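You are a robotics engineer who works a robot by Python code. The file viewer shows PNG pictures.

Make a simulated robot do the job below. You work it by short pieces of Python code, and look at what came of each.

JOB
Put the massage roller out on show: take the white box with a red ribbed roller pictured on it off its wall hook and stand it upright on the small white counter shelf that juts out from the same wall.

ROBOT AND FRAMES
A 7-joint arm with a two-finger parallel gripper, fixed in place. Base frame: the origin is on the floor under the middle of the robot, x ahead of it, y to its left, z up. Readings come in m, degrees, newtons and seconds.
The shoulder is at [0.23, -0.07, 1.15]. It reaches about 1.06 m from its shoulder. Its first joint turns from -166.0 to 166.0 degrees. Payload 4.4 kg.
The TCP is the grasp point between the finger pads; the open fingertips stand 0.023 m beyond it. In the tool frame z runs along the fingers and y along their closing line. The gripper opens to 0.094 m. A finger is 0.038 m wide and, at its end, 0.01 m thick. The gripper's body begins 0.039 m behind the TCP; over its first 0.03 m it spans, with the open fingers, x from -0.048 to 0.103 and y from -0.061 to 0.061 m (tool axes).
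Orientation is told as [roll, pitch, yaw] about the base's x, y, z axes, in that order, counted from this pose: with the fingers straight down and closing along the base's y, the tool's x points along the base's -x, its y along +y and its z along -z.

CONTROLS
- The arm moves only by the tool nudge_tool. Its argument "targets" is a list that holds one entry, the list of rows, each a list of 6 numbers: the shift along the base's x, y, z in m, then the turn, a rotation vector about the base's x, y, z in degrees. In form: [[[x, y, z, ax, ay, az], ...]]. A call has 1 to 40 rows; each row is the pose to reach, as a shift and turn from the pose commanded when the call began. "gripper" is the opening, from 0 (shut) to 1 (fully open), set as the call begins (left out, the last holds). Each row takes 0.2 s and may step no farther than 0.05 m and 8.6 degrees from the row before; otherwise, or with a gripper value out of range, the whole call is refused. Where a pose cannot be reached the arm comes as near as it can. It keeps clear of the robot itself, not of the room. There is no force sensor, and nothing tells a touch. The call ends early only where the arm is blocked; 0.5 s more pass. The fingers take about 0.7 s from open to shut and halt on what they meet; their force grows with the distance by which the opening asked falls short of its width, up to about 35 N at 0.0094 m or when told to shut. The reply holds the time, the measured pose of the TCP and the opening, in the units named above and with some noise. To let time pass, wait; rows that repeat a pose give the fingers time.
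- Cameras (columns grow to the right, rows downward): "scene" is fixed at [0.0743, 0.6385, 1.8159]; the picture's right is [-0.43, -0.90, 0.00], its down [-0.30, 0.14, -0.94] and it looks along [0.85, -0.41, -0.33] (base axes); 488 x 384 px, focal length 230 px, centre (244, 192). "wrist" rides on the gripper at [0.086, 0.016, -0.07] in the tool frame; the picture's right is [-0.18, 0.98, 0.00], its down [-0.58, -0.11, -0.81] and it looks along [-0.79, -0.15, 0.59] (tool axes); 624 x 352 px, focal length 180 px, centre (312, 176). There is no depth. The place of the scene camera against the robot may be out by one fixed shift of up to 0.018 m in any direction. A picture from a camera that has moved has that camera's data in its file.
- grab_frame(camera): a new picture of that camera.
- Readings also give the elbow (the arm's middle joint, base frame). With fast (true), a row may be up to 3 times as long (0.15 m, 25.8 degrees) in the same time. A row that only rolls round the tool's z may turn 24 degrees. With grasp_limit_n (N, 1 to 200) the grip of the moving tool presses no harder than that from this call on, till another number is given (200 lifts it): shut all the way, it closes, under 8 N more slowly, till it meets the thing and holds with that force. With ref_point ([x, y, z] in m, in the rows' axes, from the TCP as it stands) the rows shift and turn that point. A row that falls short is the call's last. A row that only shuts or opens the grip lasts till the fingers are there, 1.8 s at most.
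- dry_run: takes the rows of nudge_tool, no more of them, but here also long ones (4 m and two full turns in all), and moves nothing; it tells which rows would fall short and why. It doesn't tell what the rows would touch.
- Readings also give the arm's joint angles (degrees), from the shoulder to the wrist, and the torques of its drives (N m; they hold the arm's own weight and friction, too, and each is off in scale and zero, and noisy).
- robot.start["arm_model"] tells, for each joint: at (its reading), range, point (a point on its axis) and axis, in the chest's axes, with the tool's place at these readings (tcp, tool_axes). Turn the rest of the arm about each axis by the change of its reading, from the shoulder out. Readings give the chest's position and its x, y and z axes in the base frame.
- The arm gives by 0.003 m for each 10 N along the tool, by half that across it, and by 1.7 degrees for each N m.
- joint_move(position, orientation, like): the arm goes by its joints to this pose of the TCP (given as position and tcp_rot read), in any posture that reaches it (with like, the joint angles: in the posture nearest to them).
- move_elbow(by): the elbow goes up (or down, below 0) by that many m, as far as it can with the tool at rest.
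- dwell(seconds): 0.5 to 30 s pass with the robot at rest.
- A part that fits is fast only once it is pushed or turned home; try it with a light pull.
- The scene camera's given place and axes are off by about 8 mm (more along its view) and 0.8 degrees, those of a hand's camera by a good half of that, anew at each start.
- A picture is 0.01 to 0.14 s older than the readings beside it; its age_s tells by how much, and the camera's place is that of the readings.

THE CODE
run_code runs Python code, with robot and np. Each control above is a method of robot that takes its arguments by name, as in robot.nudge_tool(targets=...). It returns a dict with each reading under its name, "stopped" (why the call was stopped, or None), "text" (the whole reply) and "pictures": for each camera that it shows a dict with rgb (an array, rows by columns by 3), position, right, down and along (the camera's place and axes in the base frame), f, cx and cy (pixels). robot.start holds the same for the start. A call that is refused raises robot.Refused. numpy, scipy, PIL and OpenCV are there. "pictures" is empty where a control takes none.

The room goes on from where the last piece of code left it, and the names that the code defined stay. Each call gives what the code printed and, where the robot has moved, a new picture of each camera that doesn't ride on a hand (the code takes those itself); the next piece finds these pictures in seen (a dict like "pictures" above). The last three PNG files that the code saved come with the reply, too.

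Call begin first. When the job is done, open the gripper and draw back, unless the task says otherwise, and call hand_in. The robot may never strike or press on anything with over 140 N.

Request:
begin()

```text
The code runs in /workdir/runs/start0.
time_s: 0.0
position: [0.5594, 0.1052, 1.4773]
tcp_rot: [0.0, -0.1, 0.1]
opening: 0.0939
joint angles: [-24.4, -10.4, 3.2, 100.8, 0.6, 89.5, 27.4]
joint torques: [0.67, -8.43, -1.41, -11.63, -0.01, 0.07, 0.03]
elbow: [0.1915, -0.0868, 1.6172]
chest position: [0.2312, 0.0001, 1.149]
chest axes: [[1.0, 0.0002, -0.001], [-0.0002, 1.0, 0.0001], [0.001, -0.0001, 1.0]]
at 0 s; pictures: scene
```

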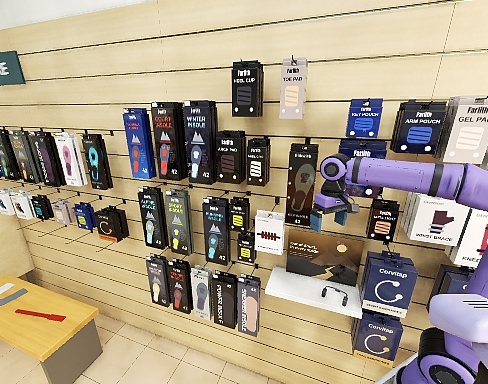

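```python
from PIL import Image
import cv2
print({k:v for k,v in robot.start.items() if k!='pictures'})
p=robot.start['pictures']['scene']
print({k:v for k,v in p.items() if k!='rgb'})
def save(rgb,name,s=2,crop=None):
    im=Image.fromarray(np.asarray(rgb).astype(np.uint8))
    if crop: im=im.crop(crop)
    im=im.resize((int(im.width*s),int(im.height*s)),Image.LANCZOS); im.save(name)
save(p['rgb'],'s.png',3)
save(p['rgb'],'s2.png',7,(220,170,400,330))
r=robot.grab_frame(camera='wrist')
w=r['pictures']['wrist']
print({k:v for k,v in w.items() if k!='rgb'})
save(w['rgb'],'w.png',2)
```

```text
{'stopped': None, 'text': 'time_s: 0.0\nposition: [0.5594, 0.1052, 1.4773]\ntcp_rot: [0.0, -0.1, 0.1]\nopening: 0.0939\njoint angles: [-24.4, -10.4, 3.2, 100.8, 0.6, 89.5, 27.4]\njoint torques: [0.67, -8.43, -1.41, -11.63, -0.01, 0.07, 0.03]\nelbow: [0.1915, -0.0868, 1.6172]\nchest position: [0.2312, 0.0001, 1.149]\nchest axes: [[1.0, 0.0002, -0.001], [-0.0002, 1.0, 0.0001], [0.001, -0.0001, 1.0]]', 'time_s': 0.0, 'position': [0.5594, 0.1052, 1.4773], 'tcp_rot': [0.0, -0.1, 0.1], 'opening': 0.0939, 'joint angles': [-24.4, -10.4, 3.2, 100.8, 0.6, 89.5, 27.4], 'joint torques': [0.67, -8.43, -1.41, -11.63, -0.01, 0.07, 0.03], 'elbow': [0.1915, -0.0868, 1.6172], 'chest position': [0.2312, 0.0001, 1.149], 'chest axes': [[1.0, 0.0002, -0.001], [-0.0002, 1.0, 0.0001], [0.001, -0.0001, 1.0]], 'arm_model': {'at': [-24.4, -10.36, 3.19, 100.79, 0.58, 89.49, 27.41], 'range': [[-164.0, 164.0], [-84.0, 118.0], [-147.0, 147.0], [2.0, 147.0], [-164.0, 164.0], [-115.0, 115.0], [-172.0, 172.0]], 'point': [[-0.001, -0.0699, -0.1595], [-0.0011, -0.0699, 0.0005], [-0.0241, -0.0803, 0.1381], [-0.0414, -0.0854, 0.4668], [0.076, -0.0237, 0.5077], [0.3254, 0.1064, 0.5057], [0.3255, 0.1064, 0.4357]], 'axis':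 [[0.001, -0.0001, -1.0], [-0.4131, 0.9107, -0.0005], [-0.1647, -0.0742, 0.9836], [-0.4623, 0.8866, -0.0105], [0.8867, 0.4623, -0.0071], [-0.4623, 0.8867, -0.0004], [0.0018, 0.0004, -1.0]], 'slides': [False, False, False, False, False, False, False], 'tcp': [0.3257, 0.1064, 0.3287], 'tool_axes': [[-1.0, -0.0022, -0.0018], [-0.0022, 1.0, 0.0004], [0.0018, 0.0004, -1.0]]}}
{'position': array([0.0743, 0.6385, 1.8159]), 'right': array([-0.4299, -0.9029,  0.    ]), 'down': array([-0.2981,  0.1419, -0.9439]), 'along': array([ 0.8523, -0.4058, -0.3301]), 'f': 229.8, 'cx': 244.0, 'cy': 192.0, 'age_s': 0.04}
{'position': array([0.4716, 0.1227, 1.5455]), 'right': array([1.821e-01, 9.833e-01, 3.000e-04]), 'down': array([ 0.581 , -0.1079,  0.8067]), 'along': array([ 0.7933, -0.1467, -0.5909]), 'f': 179.6, 'cx': 312.0, 'cy': 176.0, 'age_s': 0.02}
at 0 s; pictures: s.png, s2.png, w.png
```

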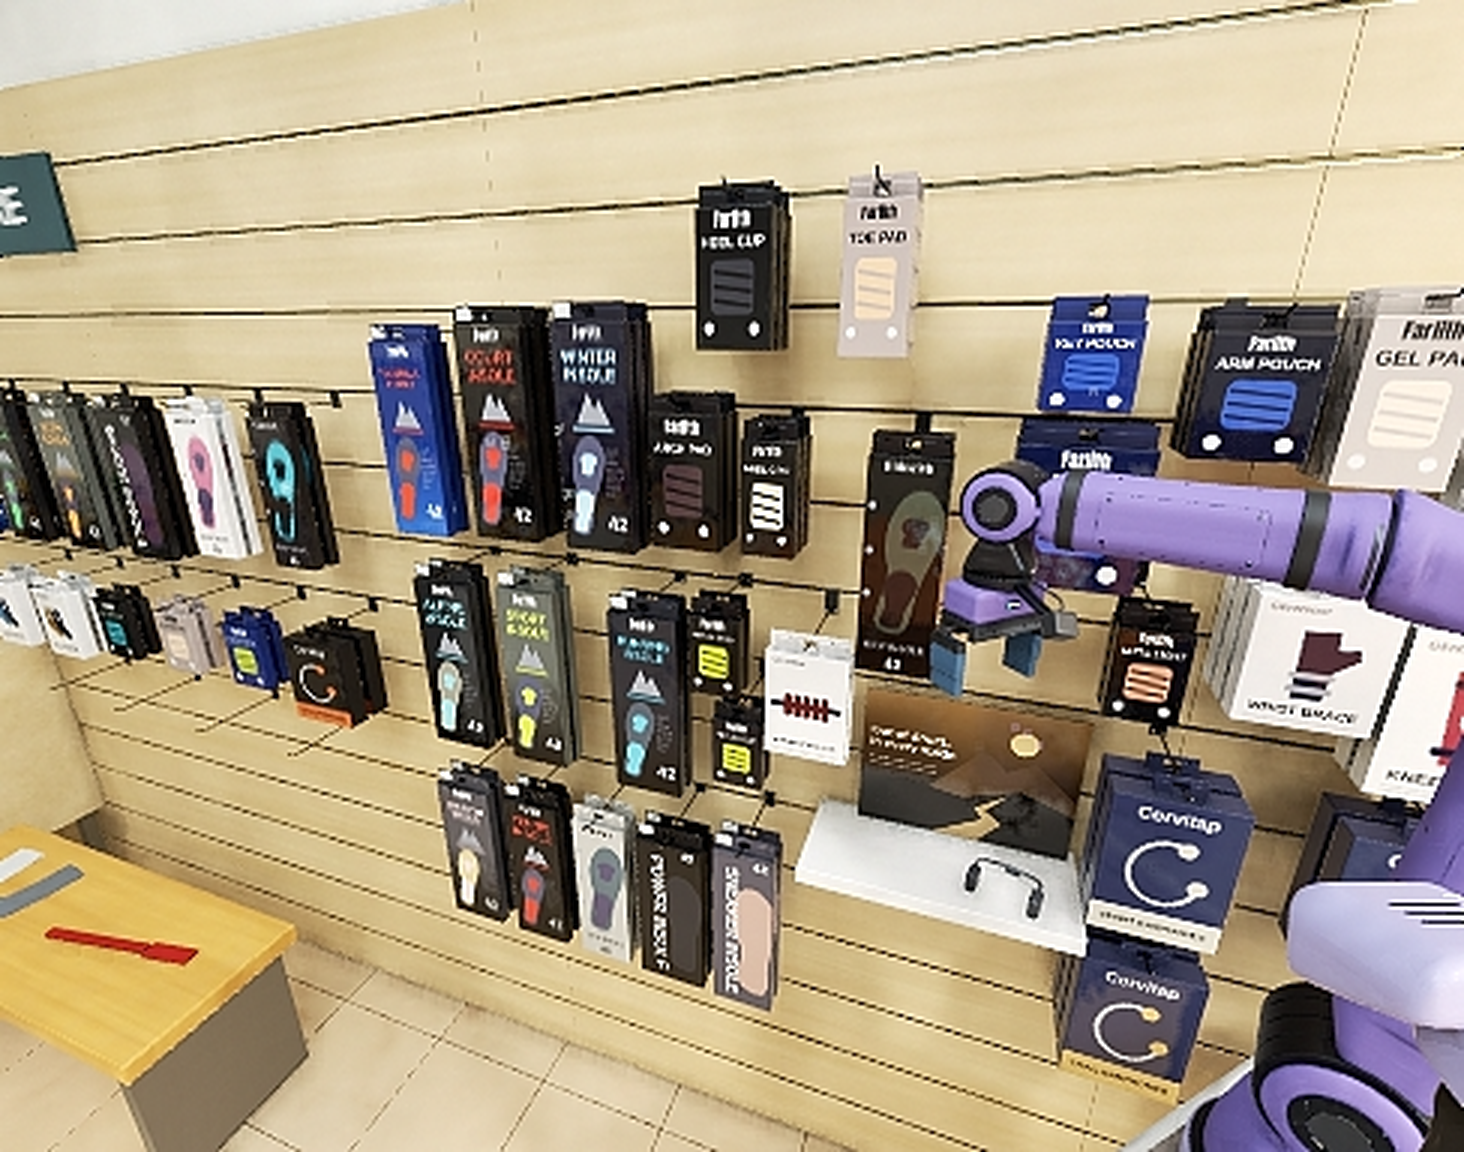

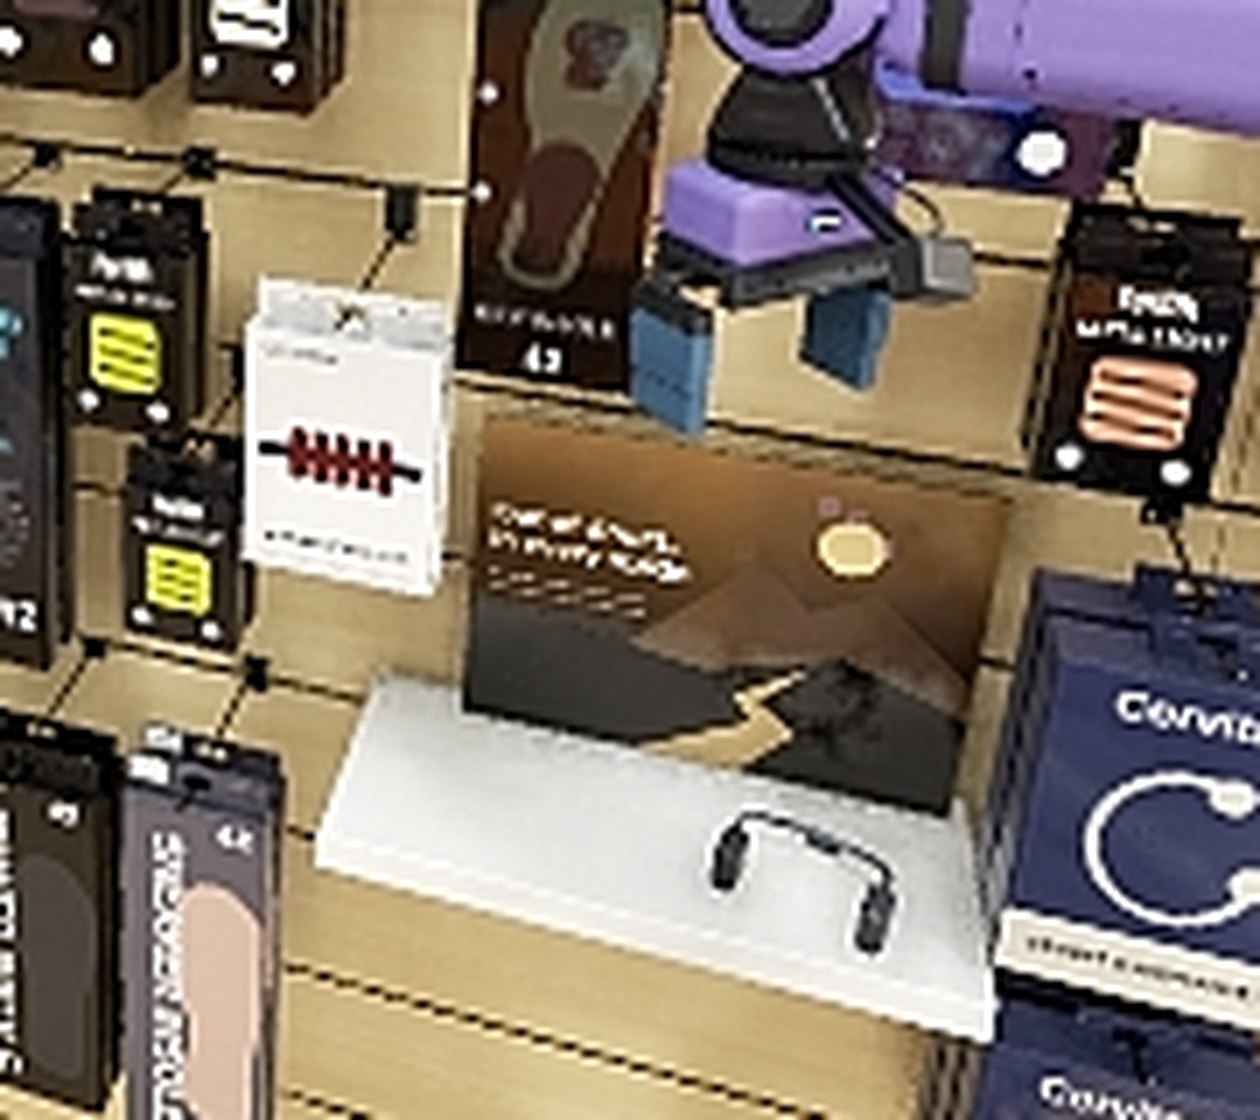

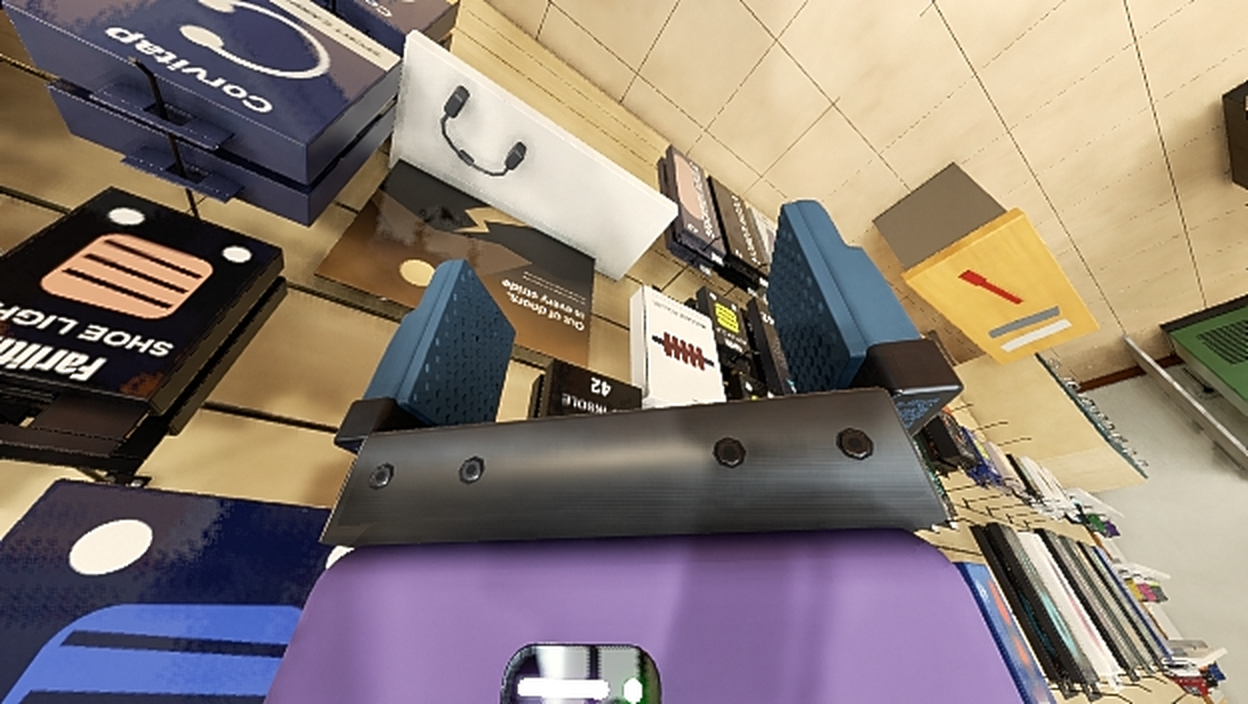

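```python
from scipy.spatial.transform import Rotation as Rot
np.set_printoptions(precision=4,suppress=True)
def ray(c,u,v):
    d=np.array(c['along'])+np.array(c['right'])*(u-c['cx'])/c['f']+np.array(c['down'])*(v-c['cy'])/c['f']
    return np.array(c['position']),d/np.linalg.norm(d)
def tri(obs):
    A=np.zeros((3,3));b=np.zeros(3);rs=[]
    for c,u,v in obs:
        o,d=ray(c,u,v);M=np.eye(3)-np.outer(d,d);A+=M;b+=M@o;rs.append((o,M))
    x=np.linalg.solve(A,b)
    return x,[round(float(np.linalg.norm(M@(x-o))),4) for o,M in rs]
def proj(c,X):
    d=np.array(X)-np.array(c['position']);z=d@np.array(c['along'])
    return np.array([c['cx']+c['f']*(d@np.array(c['right']))/z,c['cy']+c['f']*(d@np.array(c['down']))/z])
S0=p;W0=w
def s2(u,v): return (S0,u/7+220,v/7+170)
for n,a,b in [('shelfFL',(318,852),(677,207)),('shelfFR',(993,1003),(413,31)),('shelfBL',(380,680),(622,281)),('boxBR',(432,597),(644,286)),('boxBL',(244,560),(712,320)),('roller',(340,462),(683,352)),('sun',(852,549),(417,273)),('hpL',(727,870),(517,152)),('hpR',(875,925),(458,98)),('posterBL',(464,712),(594,258)),('posterBR',(948,815),(398,160)),('posterTR',(1012,497),(315,273))]:
    print(n,*tri([s2(*a),(W0,b[0]/2,b[1]/2)]))
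```

```text
shelfFL [0.8429 0.1511 0.975 ] [0.0061, 0.0061]
shelfFR [ 0.5393 -0.1368  1.0057] [0.0015, 0.0015]
shelfBL [0.9649 0.0277 1.0001] [0.0007, 0.0007]
boxBR [0.8182 0.088  1.1835] [0.004, 0.004]
boxBL [0.9099 0.1807 1.1823] [0.0048, 0.0048]
roller [0.8722 0.1301 1.265 ] [0.0057, 0.0057]
sun [ 0.7198 -0.1807  1.2066] [0.0012, 0.0012]
hpL [ 0.6905 -0.0742  1.0025] [0.0023, 0.0023]
hpR [ 0.6098 -0.1187  1.01  ] [0.0008, 0.0008]
posterBL [ 0.9063 -0.0144  0.9943] [0.0037, 0.0037]
posterBR [ 0.6691 -0.2572  0.9969] [0.0001, 0.0001]
posterTR [ 0.653  -0.2289  1.2701] [0.0035, 0.0035]
at 0 s; pictures: none, as the robot has not moved
```

```python
R0=np.diag([-1.,1,-1])
TH=np.radians(45)
def setwall(th):
    global A,N,WM
    A=np.array([np.cos(th),np.sin(th),0]);N=np.array([np.sin(th),-np.cos(th),0]);WM=np.array([A,N,[0,0,1.]])
setwall(TH)
UP=np.array([0,0,1.])
def toW(X): return WM@np.array(X,float)
def frW(X): return WM.T@np.array(X,float)
def rotof(rpy): return Rot.from_euler('xyz',rpy,degrees=True).as_matrix()@R0
def rpyof(R): return Rot.from_matrix(R@R0.T).as_euler('xyz',degrees=True)
last=robot.start
cmdP=np.array(last['position']);cmdR=rotof(last['tcp_rot'])
def frame(z,x):
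    z=np.array(z,float);z/=np.linalg.norm(z);x=np.array(x,float);x-=z*(x@z);x/=np.linalg.norm(x)
    return np.column_stack([x,np.cross(z,x),z])
def rows_to(P,R,step=0.03,ang=6):
    dp=np.array(P)-cmdP;rv=Rot.from_matrix(R@cmdR.T).as_rotvec(degrees=True)
    n=max(1,int(np.ceil(max(np.linalg.norm(dp)/step,np.linalg.norm(rv)/ang))))
    return [list(map(float,np.r_[dp,rv]*(i+1)/n)) for i in range(n)]
def show(r):
    print('t',r['time_s'],'W',toW(r['position']),'rot',r['tcp_rot'],'open',r['opening'],'stop',r['stopped'])
    print('  q',r['joint angles'],'elbowW',toW(r['elbow']),'tq',r['joint torques'])
def go(P,R=None,step=0.03,ang=6,quiet=False,**kw):
    global cmdP,cmdR,last
    if R is None:R=cmdR
    rows=rows_to(P,R,step,ang)
    assert len(rows)<=40,len(rows)
    r=robot.nudge_tool(targets=[rows],**kw);last=r
    err=np.linalg.norm(np.array(r['position'])-P);aerr=np.degrees(Rot.from_matrix(rotof(r['tcp_rot'])@R.T).magnitude())
    if r['stopped'] or err>0.008 or aerr>3:
        print('!!',r['text']);cmdP=np.array(r['position']);cmdR=rotof(r['tcp_rot'])
    else: cmdP=np.array(P,float);cmdR=R
    if not quiet: show(r);print('  err',round(err,4),round(aerr,2))
    return r
def dry(P,R,step=0.03,ang=6):
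    r=robot.dry_run(targets=[rows_to(P,R,step,ang)]);print(r['text']);return r
views={}
def snap(name,s=2,flip=True):
    c=robot.grab_frame(camera='wrist')['pictures']['wrist'];views[name]=c
    save(c['rgb'][::-1,::-1] if flip else c['rgb'],name+'.png',s);return c
am=robot.start['arm_model']
CH=np.array(robot.start['chest position']);CA=np.array(robot.start['chest axes']).T
def fk(q):
    T=np.eye(4);pts=[]
    for i in range(7):
        ax=np.array(am['axis'][i]);ax/=np.linalg.norm(ax);pt=np.array(am['point'][i])
        pts.append(CH+CA@(T[:3,:3]@pt+T[:3,3]))
        Ri=Rot.from_rotvec(ax*np.radians(q[i]-am['at'][i])).as_matrix()
        Ti=np.eye(4);Ti[:3,:3]=Ri;Ti[:3,3]=pt-Ri@pt;T=T@Ti
    return CH+CA@(T[:3,:3]@np.array(am['tcp'])+T[:3,3]),CA@T[:3,:3]@np.array(am['tool_axes']).T,np.array(pts)
print(fk(last['joint angles']))
t=np.radians(35)
Rv=frame(N*np.sin(t)-UP*np.cos(t),-N)
dry(frW([0.66,0.33,1.38]),Rv)
```

```text
(array([0.5569, 0.1065, 1.4776]), array([[-1.    , -0.0027,  0.001 ],
       [-0.0027,  1.    ,  0.0009],
       [-0.001 ,  0.0009, -1.    ]]), array([[ 0.2301, -0.0698,  0.9895],
       [ 0.2301, -0.0698,  1.1495],
       [ 0.2072, -0.0803,  1.2871],
       [ 0.19  , -0.0855,  1.6158],
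       [ 0.3074, -0.0238,  1.6567],
       [ 0.5567,  0.1064,  1.6546],
       [ 0.5568,  0.1065,  1.5846]]))
every row is in reach
at 0 s; pictures: scene
```

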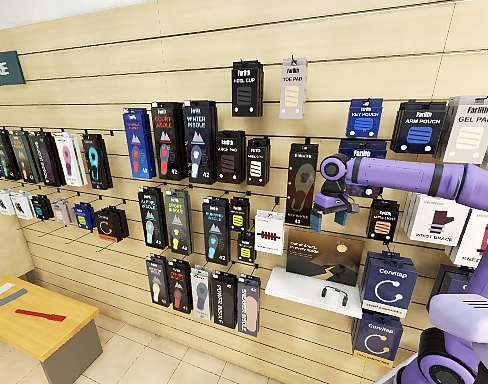

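```python
go(frW([0.66,0.31,1.38]),Rv)
snap('v1')
```

```text
t 3.1 W [0.6577 0.3078 1.3818] rot [0.2, -34.9, -44.9] open 0.0939 stop None
  q [-32.8, 11.9, 15.3, 94.2, -38.8, 79.2, 102.0] elbowW [0.2461 0.2294 1.5987] tq [0.46, -20.0, -0.63, -10.72, -0.51, 0.25, -0.06]
  err 0.0037 0.29
at 3 s; pictures: scene, v1.png
```

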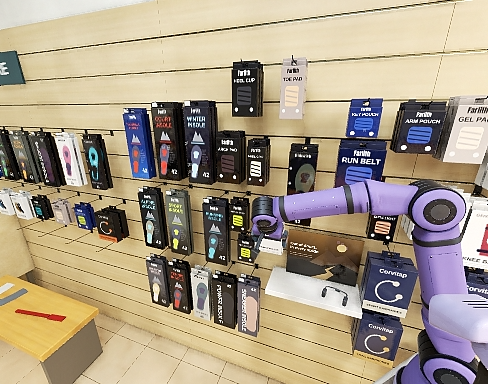

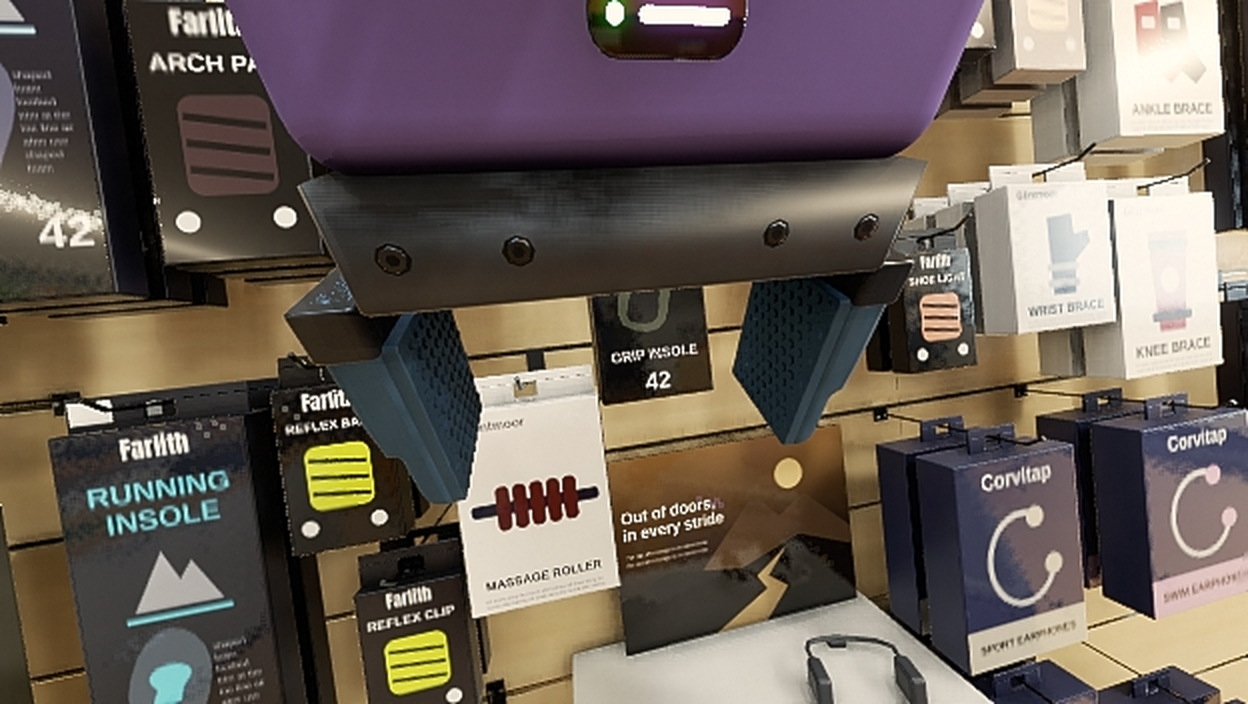

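```python
def viewR(phi,t):
    phi=np.radians(phi);t=np.radians(t);h=np.cos(phi)*A+np.sin(phi)*N
    return frame(h*np.sin(t)-UP*np.cos(t),-h)
go(frW([0.60,0.37,1.37]),viewR(60,40))
snap('v2')
go(frW([0.54,0.41,1.37]),viewR(35,35))
snap('v3')
```

```text
t 4.8 W [0.5996 0.3681 1.3708] rot [0.1, -39.8, -15.2] open 0.0939 stop None
  q [-25.1, -1.4, 12.1, 112.4, -41.2, 50.0, 74.4] elbowW [0.1418 0.2145 1.6179] tq [-0.02, -13.34, -0.79, -12.11, -0.55, -0.2, -0.02]
  err 0.0021 0.25
t 6.3 W [0.5387 0.4073 1.3721] rot [0.0, -35.0, 10.2] open 0.0939 stop None
  q [-25.6, -9.6, -2.0, 119.2, -13.3, 36.8, 21.4] elbowW [0.0783 0.2007 1.6174] tq [1.36, -8.85, -0.98, -12.78, -0.07, -0.65, -0.03]
  err 0.0037 0.2
at 6 s; pictures: scene, v2.png, v3.png
```

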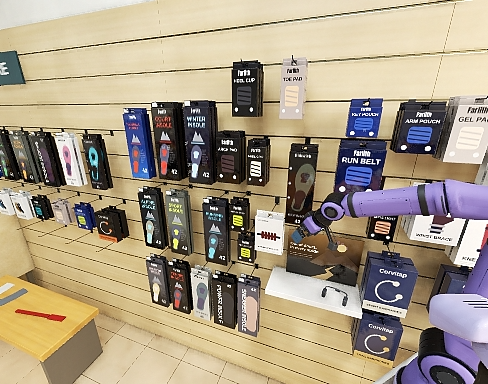

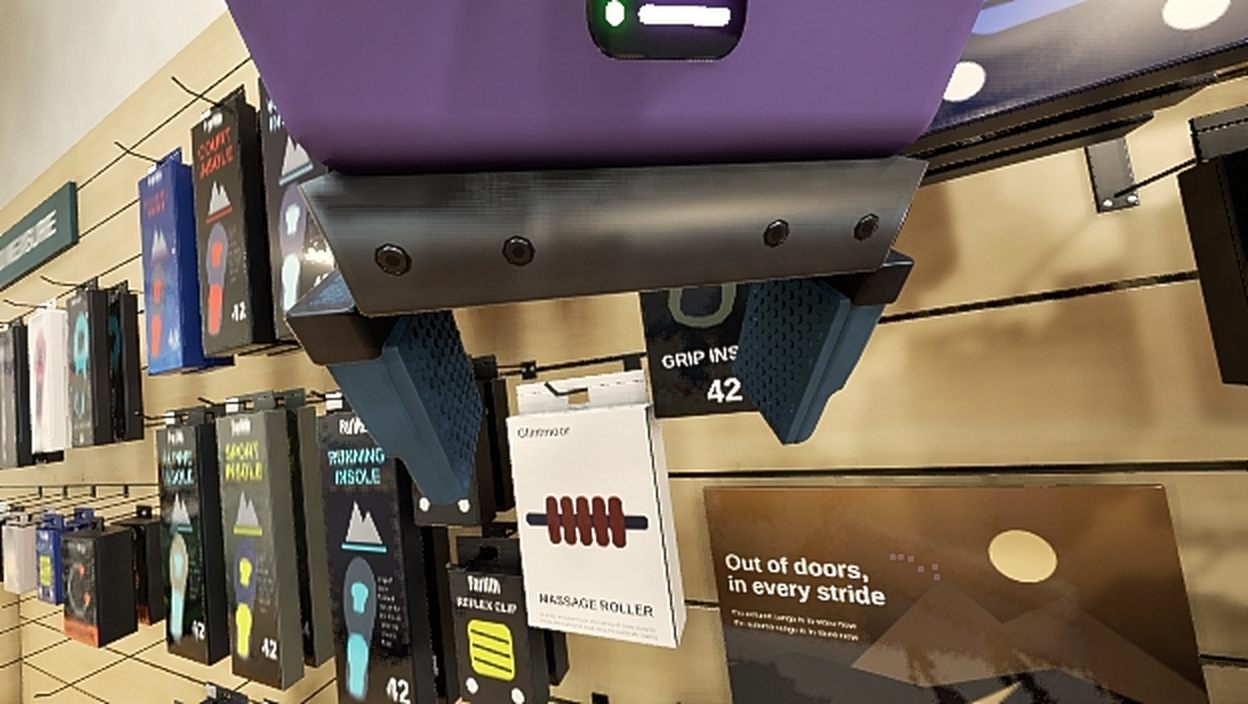

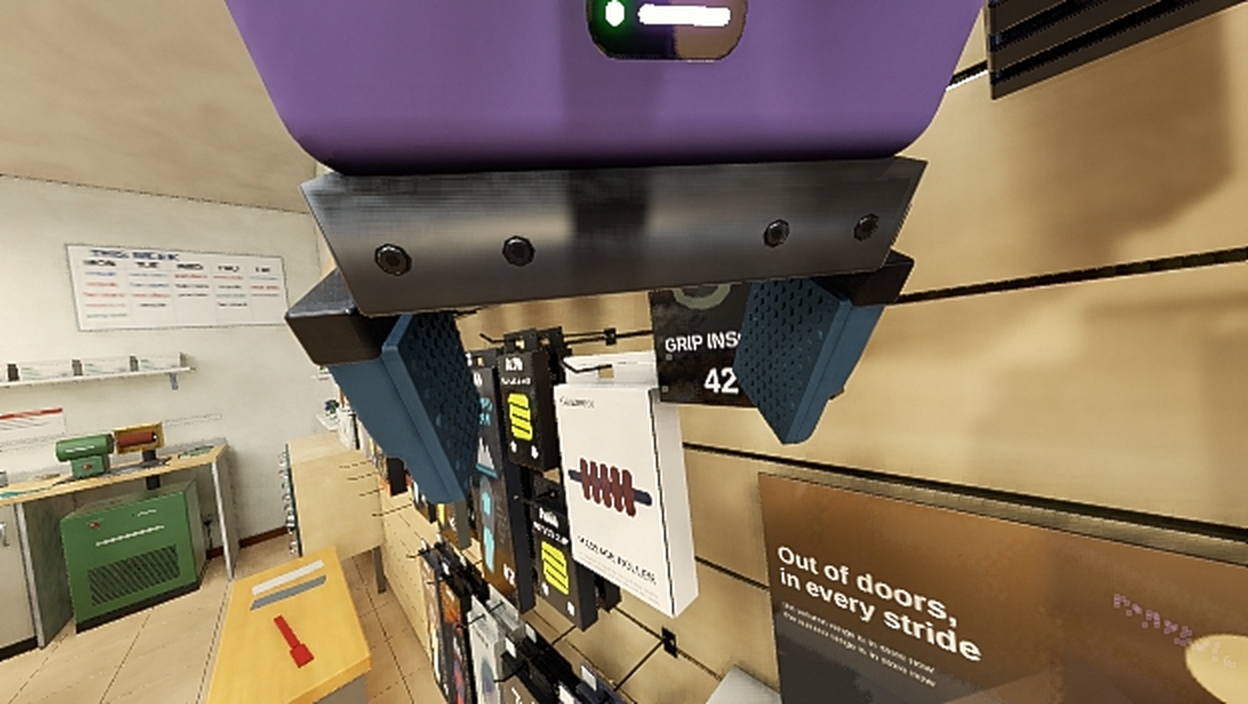

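```python
def zoom(name,box,s,out=None):
    # box in flipped 1x pixels
    im=views[name]['rgb'][::-1,::-1];save(im,out or name+'z.png',s,box)
zoom('v1',(220,165,330,320),7);zoom('v2',(245,170,355,330),7);zoom('v3',(260,160,370,320),7)
```

```text
at 6 s; pictures: v1z.png, v2z.png, v3z.png
```

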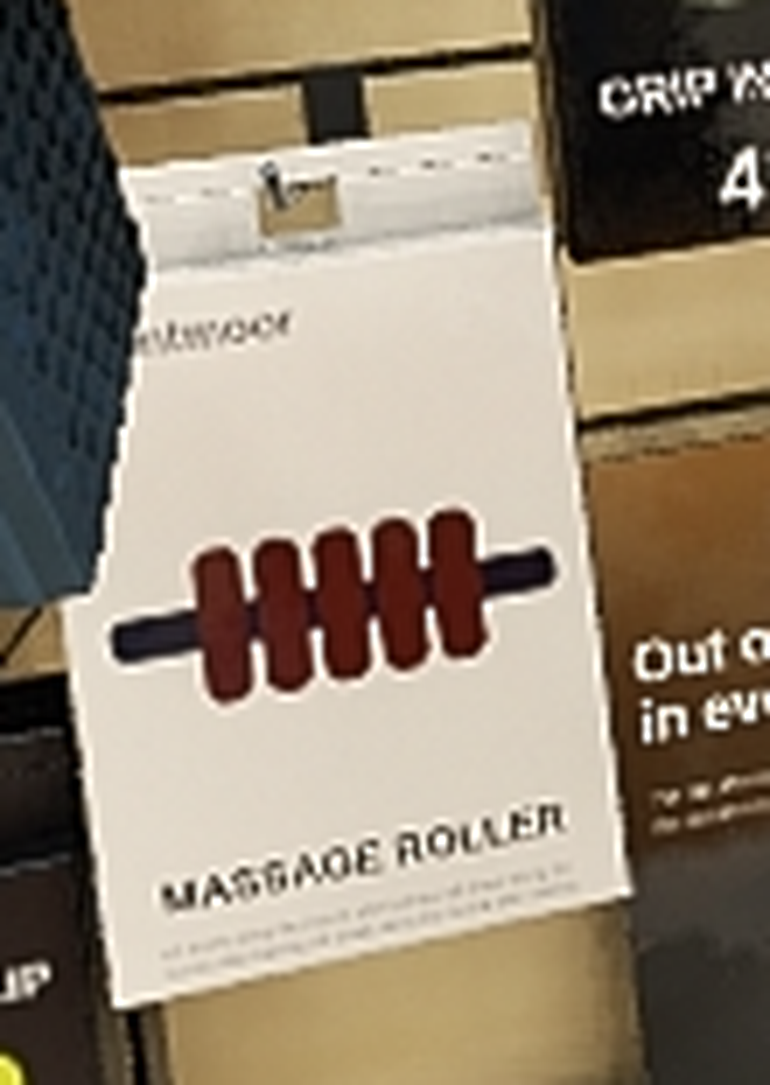

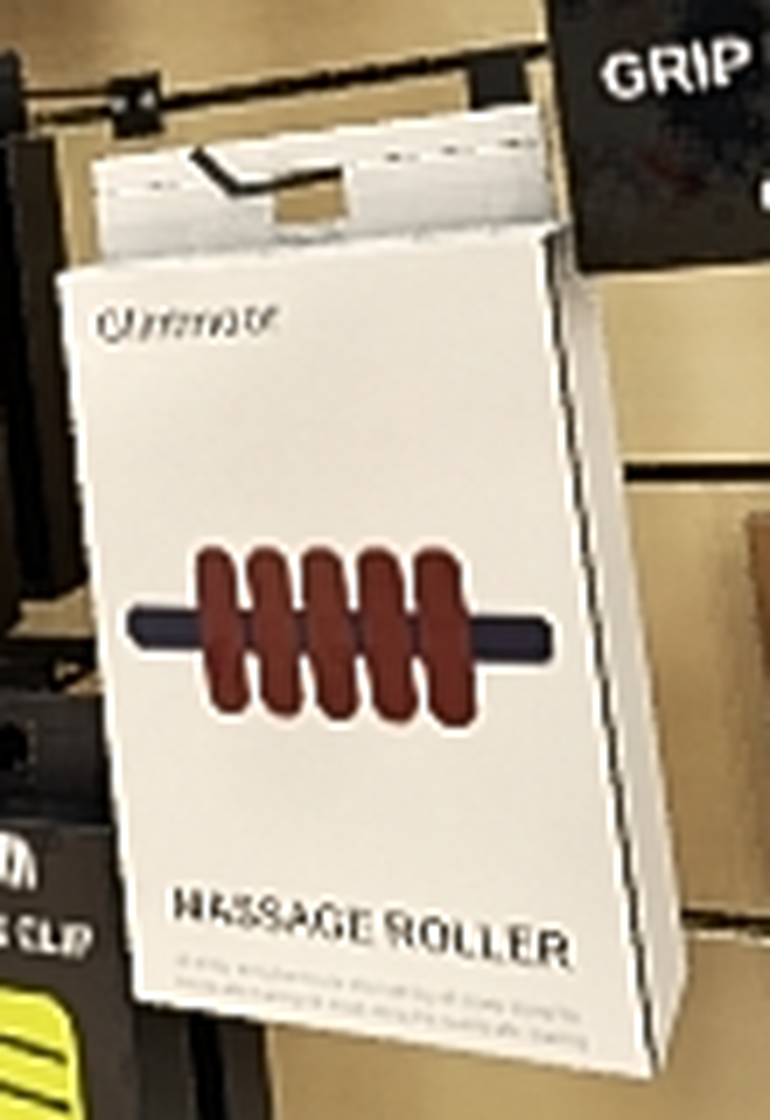

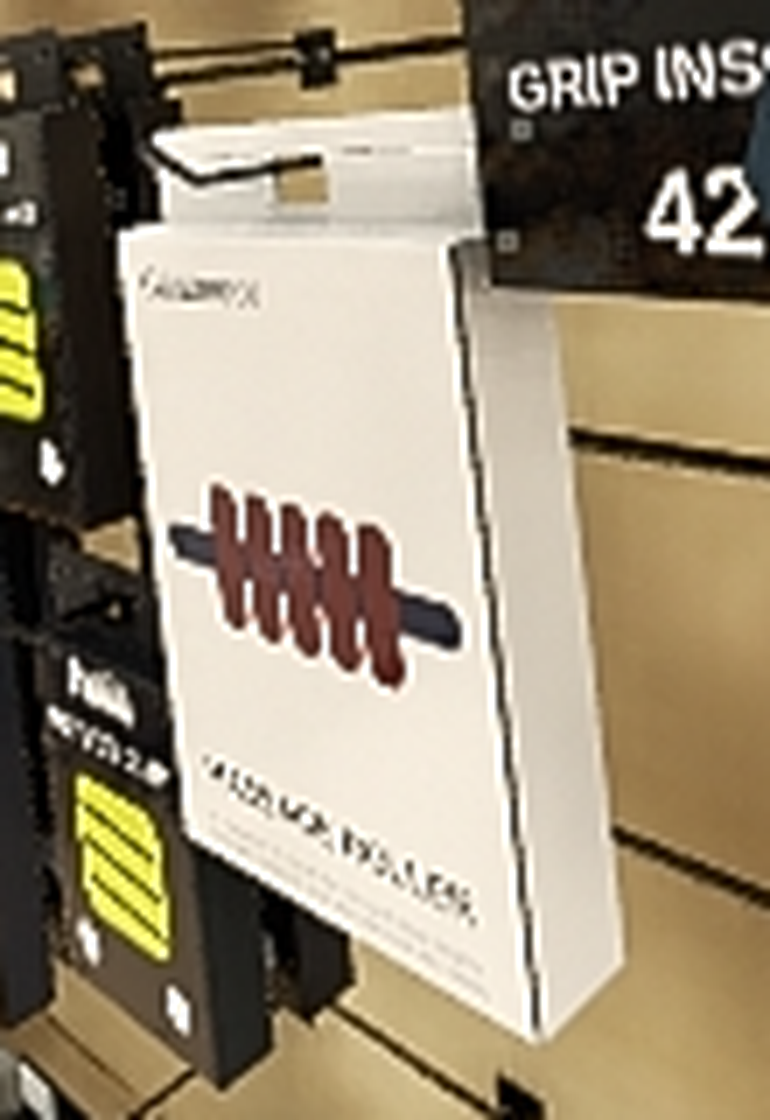

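```python
Z={'v1':(220,165,7),'v2':(245,170,7),'v3':(260,160,7)}
def oz(n,u,v):
    x0,y0,s=Z[n];return (views[n],624-(x0+u/s),352-(y0+v/s))
def of(n,u,v): return (views[n],624-u/2,352-v/2)
pts={'FBR':[oz('v1',634,893),oz('v2',657,1080),oz('v3',540,1042)],
'FBL':[oz('v1',113,1008),oz('v2',135,997),oz('v3',187,835)],
'FTR':[oz('v1',556,228),oz('v2',548,233),oz('v3',452,243)],
'FTL':[oz('v2',58,272),oz('v3',119,231)],
'BBR':[oz('v2',690,985),oz('v3',626,963)],
'tabTL':[oz('v2',94,158),oz('v3',152,132)],
'tabTR':[oz('v1',530,122),oz('v2',538,104),oz('v3',472,107)],
'tip':[oz('v1',270,168),oz('v2',196,151),oz('v3',149,150)],
'bend':[oz('v1',280,203),oz('v2',236,190),oz('v3',198,181)],
'holeBL':[oz('v1',261,238),oz('v2',275,224),oz('v3',277,203)],
'holeBR':[oz('v1',343,227),oz('v2',348,217),oz('v3',329,203)],
'holeTR':[oz('v1',338,175),oz('v2',342,168),oz('v3',324,157)],
'rollL':[oz('v1',111,644),oz('v2',127,625),oz('v3',169,538)],
'rollR':[oz('v1',556,565),oz('v2',553,641),oz('v3',461,630)],
'gripBL':[oz('v1',571,263),oz('v2',581,270),oz('v3',492,286)],
'plateT':[oz('v1',333,75),oz('v2',496,60)],
'posterTL':[of('v2',705,487),of('v3',758,473)],
'posterTR':[of('v1',842,423),of('v2',1165,485)],
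'sun':[of('v1',787,472),of('v2',1022,556)],
'shelfBL':[of('v1',572,654),of('v3',737,665),(W0,311,140.5)],
'posterBL':[of('v1',628,654),(W0,297,129)],
'posterBR':[of('v1',855,596),(W0,199,80)],
'gripBR':[of('v1',713,390),(S0,220+632/7,170+390/7)],
'hpBand':[of('v1',838,641),(W0,233,80)],
}
PT={}
for k,o in pts.items():
    x,e=tri(o);PT[k]=x;print(k,toW(x),e)
for n in views: print(n,toW(views[n]['position']))
```

```text
FBR [0.6513 0.5376 1.1531] [0.0008, 0.0008, 0.0015]
FBL [0.7889 0.536  1.1519] [0.0003, 0.0003, 0.0005]
FTR [0.6522 0.5372 1.339 ] [0.0005, 0.0005, 0.0008]
FTL [0.7906 0.5368 1.3395] [0.0006, 0.0006]
BBR [0.6511 0.5712 1.1521] [0.0018, 0.0018]
tabTL [0.7842 0.5483 1.3685] [0.0005, 0.0005]
tabTR [0.6554 0.5519 1.3682] [0.0011, 0.0001, 0.0011]
tip [0.7206 0.5043 1.3665] [0.0005, 0.0006, 0.0003]
bend [0.7211 0.5186 1.3566] [0.0004, 0.0001, 0.0005]
holeBL [0.732  0.5522 1.3452] [0.0012, 0.0002, 0.0013]
holeBR [0.71   0.552  1.3453] [0.0011, 0.0001, 0.0012]
holeTR [0.7098 0.5518 1.3585] [0.0002, 0.0006, 0.0004]
rollL [0.778  0.5344 1.2475] [0.0005, 0.0002, 0.0006]
rollR [0.6626 0.5373 1.2473] [0.0005, 0.0004, 0.0009]
gripBL [0.6484 0.5451 1.3281] [0.0011, 0.001, 0.0006]
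plateT [0.7226 0.709  1.3861] [0.0004, 0.0004]
posterTL [0.6419 0.6771 1.2283] [0.0002, 0.0002]
posterTR [0.2843 0.6806 1.2297] [0.0006, 0.0006]
sun [0.369  0.6993 1.1607] [0.0004, 0.0004]
shelfBL [0.7192 0.7035 0.9547] [0.0005, 0.0089, 0.0085]
posterBL [0.6418 0.6766 0.9577] [0.0015, 0.0015]
posterBR [0.2819 0.6873 0.9549] [0.001, 0.001]
gripBR [0.5294 0.5704 1.3278] [0.0056, 0.0056]
hpBand [0.3721 0.6153 0.9667] [0.0014, 0.0014]
v1 [0.6745 0.1962 1.3875]
v2 [0.5585 0.2636 1.3682]
v3 [0.4579 0.3316 1.379 ]
at 6 s; pictures: none, as the robot has not moved
```

```python
go(frW([0.62,0.33,1.30]),viewR(80,35))
go(frW([0.66,0.37,1.17]),viewR(95,30))
snap('v4')
go(frW([0.52,0.37,1.19]),viewR(85,25))
snap('v5')
```

```text
t 8.4 W [0.6192 0.3292 1.3014] rot [0.2, -35.3, -35.0] open 0.0939 stop None
  q [-28.6, 7.9, 16.1, 110.7, -42.7, 61.8, 100.3] elbowW [0.2169 0.2303 1.6072] tq [0.99, -18.54, -1.08, -10.99, -0.57, 0.32, -0.02]
  err 0.0018 0.36
t 9.9 W [0.6604 0.3687 1.1716] rot [-0.2, -30.0, -50.1] open 0.0939 stop None
  q [-28.6, 23.0, 11.9, 108.2, -42.3, 57.5, 115.8] elbowW [0.3292 0.2662 1.562 ] tq [0.92, -25.1, -0.21, -8.84, -0.5, 0.23, -0.03]
  err 0.0021 0.26
t 12.0 W [0.5167 0.3675 1.1909] rot [0.1, -24.8, -40.0] open 0.0939 stop None
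  q [-21.5, 4.8, 12.6, 129.5, -36.7, 44.7, 100.3] elbowW [0.1932 0.2383 1.6114] tq [0.65, -14.29, -0.96, -9.2, -0.4, 0.13, 0.01]
  err 0.0043 0.22
at 12 s; pictures: scene, v4.png, v5.png
```

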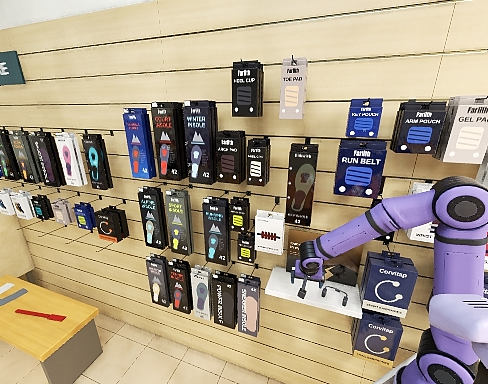

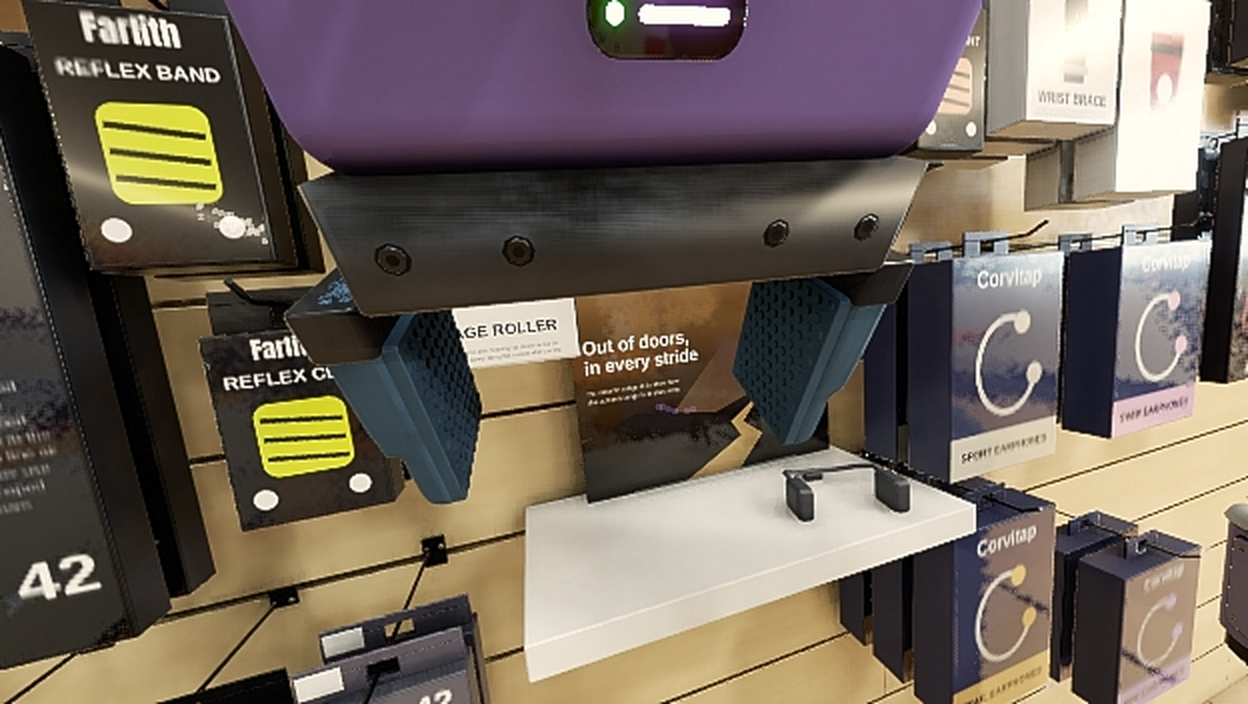

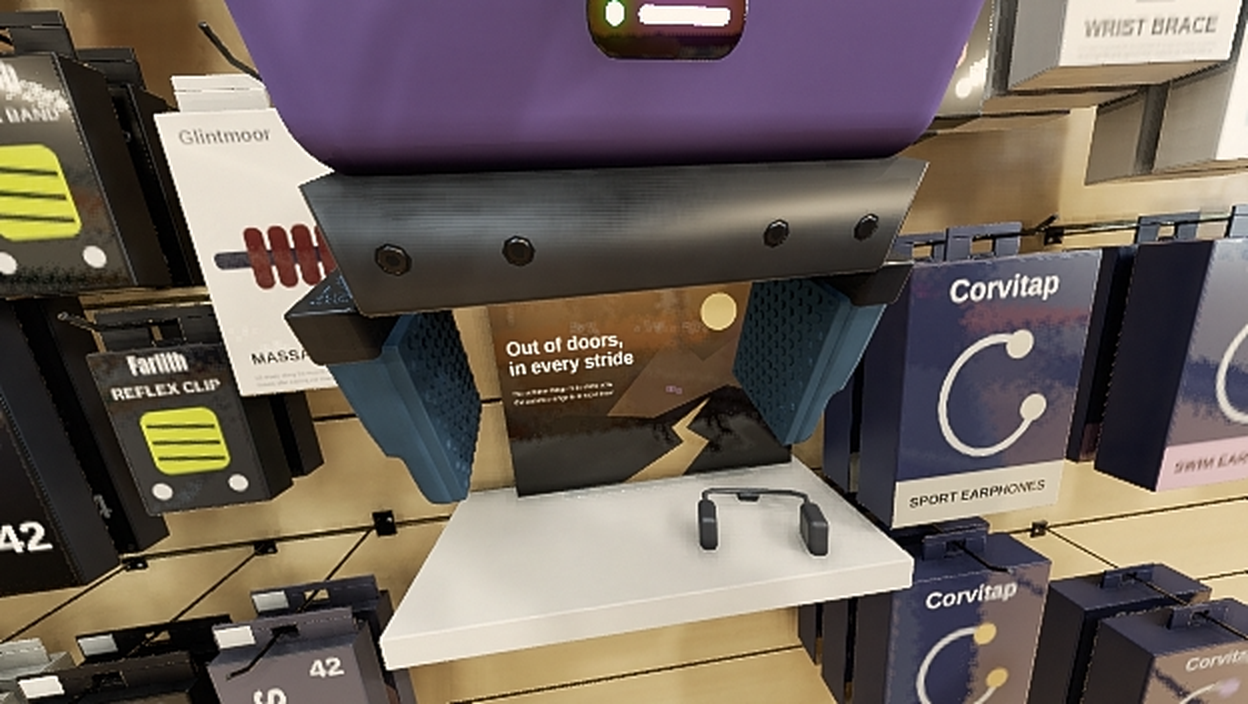

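```python
pts2={'shFL':[of('v4',526,652),of('v5',381,641),(W0,338.5,103.5)],
'shFLb':[of('v4',529,683),of('v5',388,670)],
'shFR':[of('v4',976,504),of('v5',912,557)],
'shBL':[of('v4',526,507),of('v1',572,654),of('v3',737,665)],
'posterBL':[of('v4',588,503),of('v5',518,496),of('v1',628,654)],
'posterBR':[of('v4',829,448),of('v5',791,463),of('v1',855,596)],
'hpLfrontbot':[of('v4',807,521),of('v5',709,549)],
'hpLfronttop':[of('v4',805,489),of('v5',708,517)],
'hpRfrontbot':[of('v4',903,512),of('v5',820,555)],
'hpBand':[of('v4',808,474),of('v5',748,496),of('v1',838,641)],
'corvTL':[of('v4',953,260),of('v1',962,451)],
'corvTR':[of('v4',1063,251),of('v5',1100,250),of('v1',1072,442)],
'corvBL':[of('v4',949,484),of('v5',892,527),of('v1',972,675)],
'corvHookTip':[of('v4',1047,221),of('v5',1054,217),of('v1',1042,437)],
'wristBL':[of('v4',1027,121),of('v5',1060,66),of('v1',1018,334)],
'shoeBR':[of('v4',983,149),of('v1',975,364)],
'boxFBL':[of('v5',241,397),oz('v1',113,1008),oz('v2',135,997),oz('v3',187,835)],
'boxFBR':[of('v4',578,357),oz('v1',634,893),oz('v2',657,1080),oz('v3',540,1042)],
'boxFTL':[of('v5',154,114),oz('v2',58,272),oz('v3',119,231)],
'gripHookOrOurs':[of('v5',203,25),oz('v1',270,168),oz('v2',196,151),oz('v3',149,150)],
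'reflexClipBR':[of('v4',396,503),of('v5',268,499)],
'reflexBandBR':[of('v4',277,261),of('v5',132,287)],
'clipHook':[of('v4',227,283),of('v5',62,317)],
'sneakTR':[of('v4',462,626),of('v5',352,621)],
'runbeltBL':[(S0,334,195),of('v3',988,35)],
}
for k,o in pts2.items():
    x,e=tri(o);PT[k]=x;print(k,toW(x),e)
S1=seen['scene']
save(S1['rgb'],'s2.png',6,(260,110,460,310))
```

```text
shFL [0.7119 0.4975 0.9576] [0.0049, 0.0029, 0.0069]
shFLb [0.7183 0.5068 0.9246] [0.001, 0.001]
shFR [0.2702 0.5096 0.9597] [0.0002, 0.0002]
shBL [0.7201 0.718  0.9458] [0.0025, 0.0029, 0.0014]
posterBL [0.6443 0.6763 0.959 ] [0.0012, 0.0005, 0.0017]
posterBR [0.2834 0.6845 0.9571] [0.0011, 0.0016, 0.0014]
hpLfrontbot [0.4386 0.5508 0.9579] [0.0003, 0.0003]
hpLfronttop [0.438  0.5528 0.9913] [0.0005, 0.0005]
hpRfrontbot [0.3433 0.5268 0.9583] [0.0006, 0.0006]
hpBand [0.3695 0.6224 0.9601] [0.0042, 0.0018, 0.0032]
corvTL [0.2193 0.5667 1.21  ] [0.0012, 0.0012]
corvTR [0.0965 0.5394 1.2094] [0.0004, 0.0003, 0.0002]
corvBL [0.2666 0.536  0.968 ] [0.0007, 0.0005, 0.0009]
corvHookTip [0.1874 0.5083 1.2369] [0.0003, 0.0004, 0.0005]
wristBL [0.1617 0.5394 1.3465] [0.0008, 0.0016, 0.0009]
shoeBR [0.221  0.542  1.3179] [0.0003, 0.0003]
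boxFBL [0.7882 0.5341 1.1534] [0.0021, 0.0004, 0.001, 0.0013]
boxFBR [0.6521 0.5378 1.1535] [0.0029, 0.0016, 0.0017, 0.0008]
boxFTL [0.7881 0.5337 1.3402] [0.0016, 0.001, 0.0013]
gripHookOrOurs [0.7198 0.5022 1.367 ] [0.0019, 0.0008, 0.0002, 0.0017]
reflexClipBR [0.792  0.5314 1.0702] [0.001, 0.001]
reflexBandBR [0.8317 0.529  1.237 ] [0.0003, 0.0003]
clipHook [0.8378 0.4966 1.2209] [0.0001, 0.0001]
sneakTR [0.7668 0.5458 0.9442] [0.0064, 0.0064]
runbeltBL [0.4544 0.5606 1.4926] [0.0021, 0.0021]
at 12 s; pictures: s2.png
```

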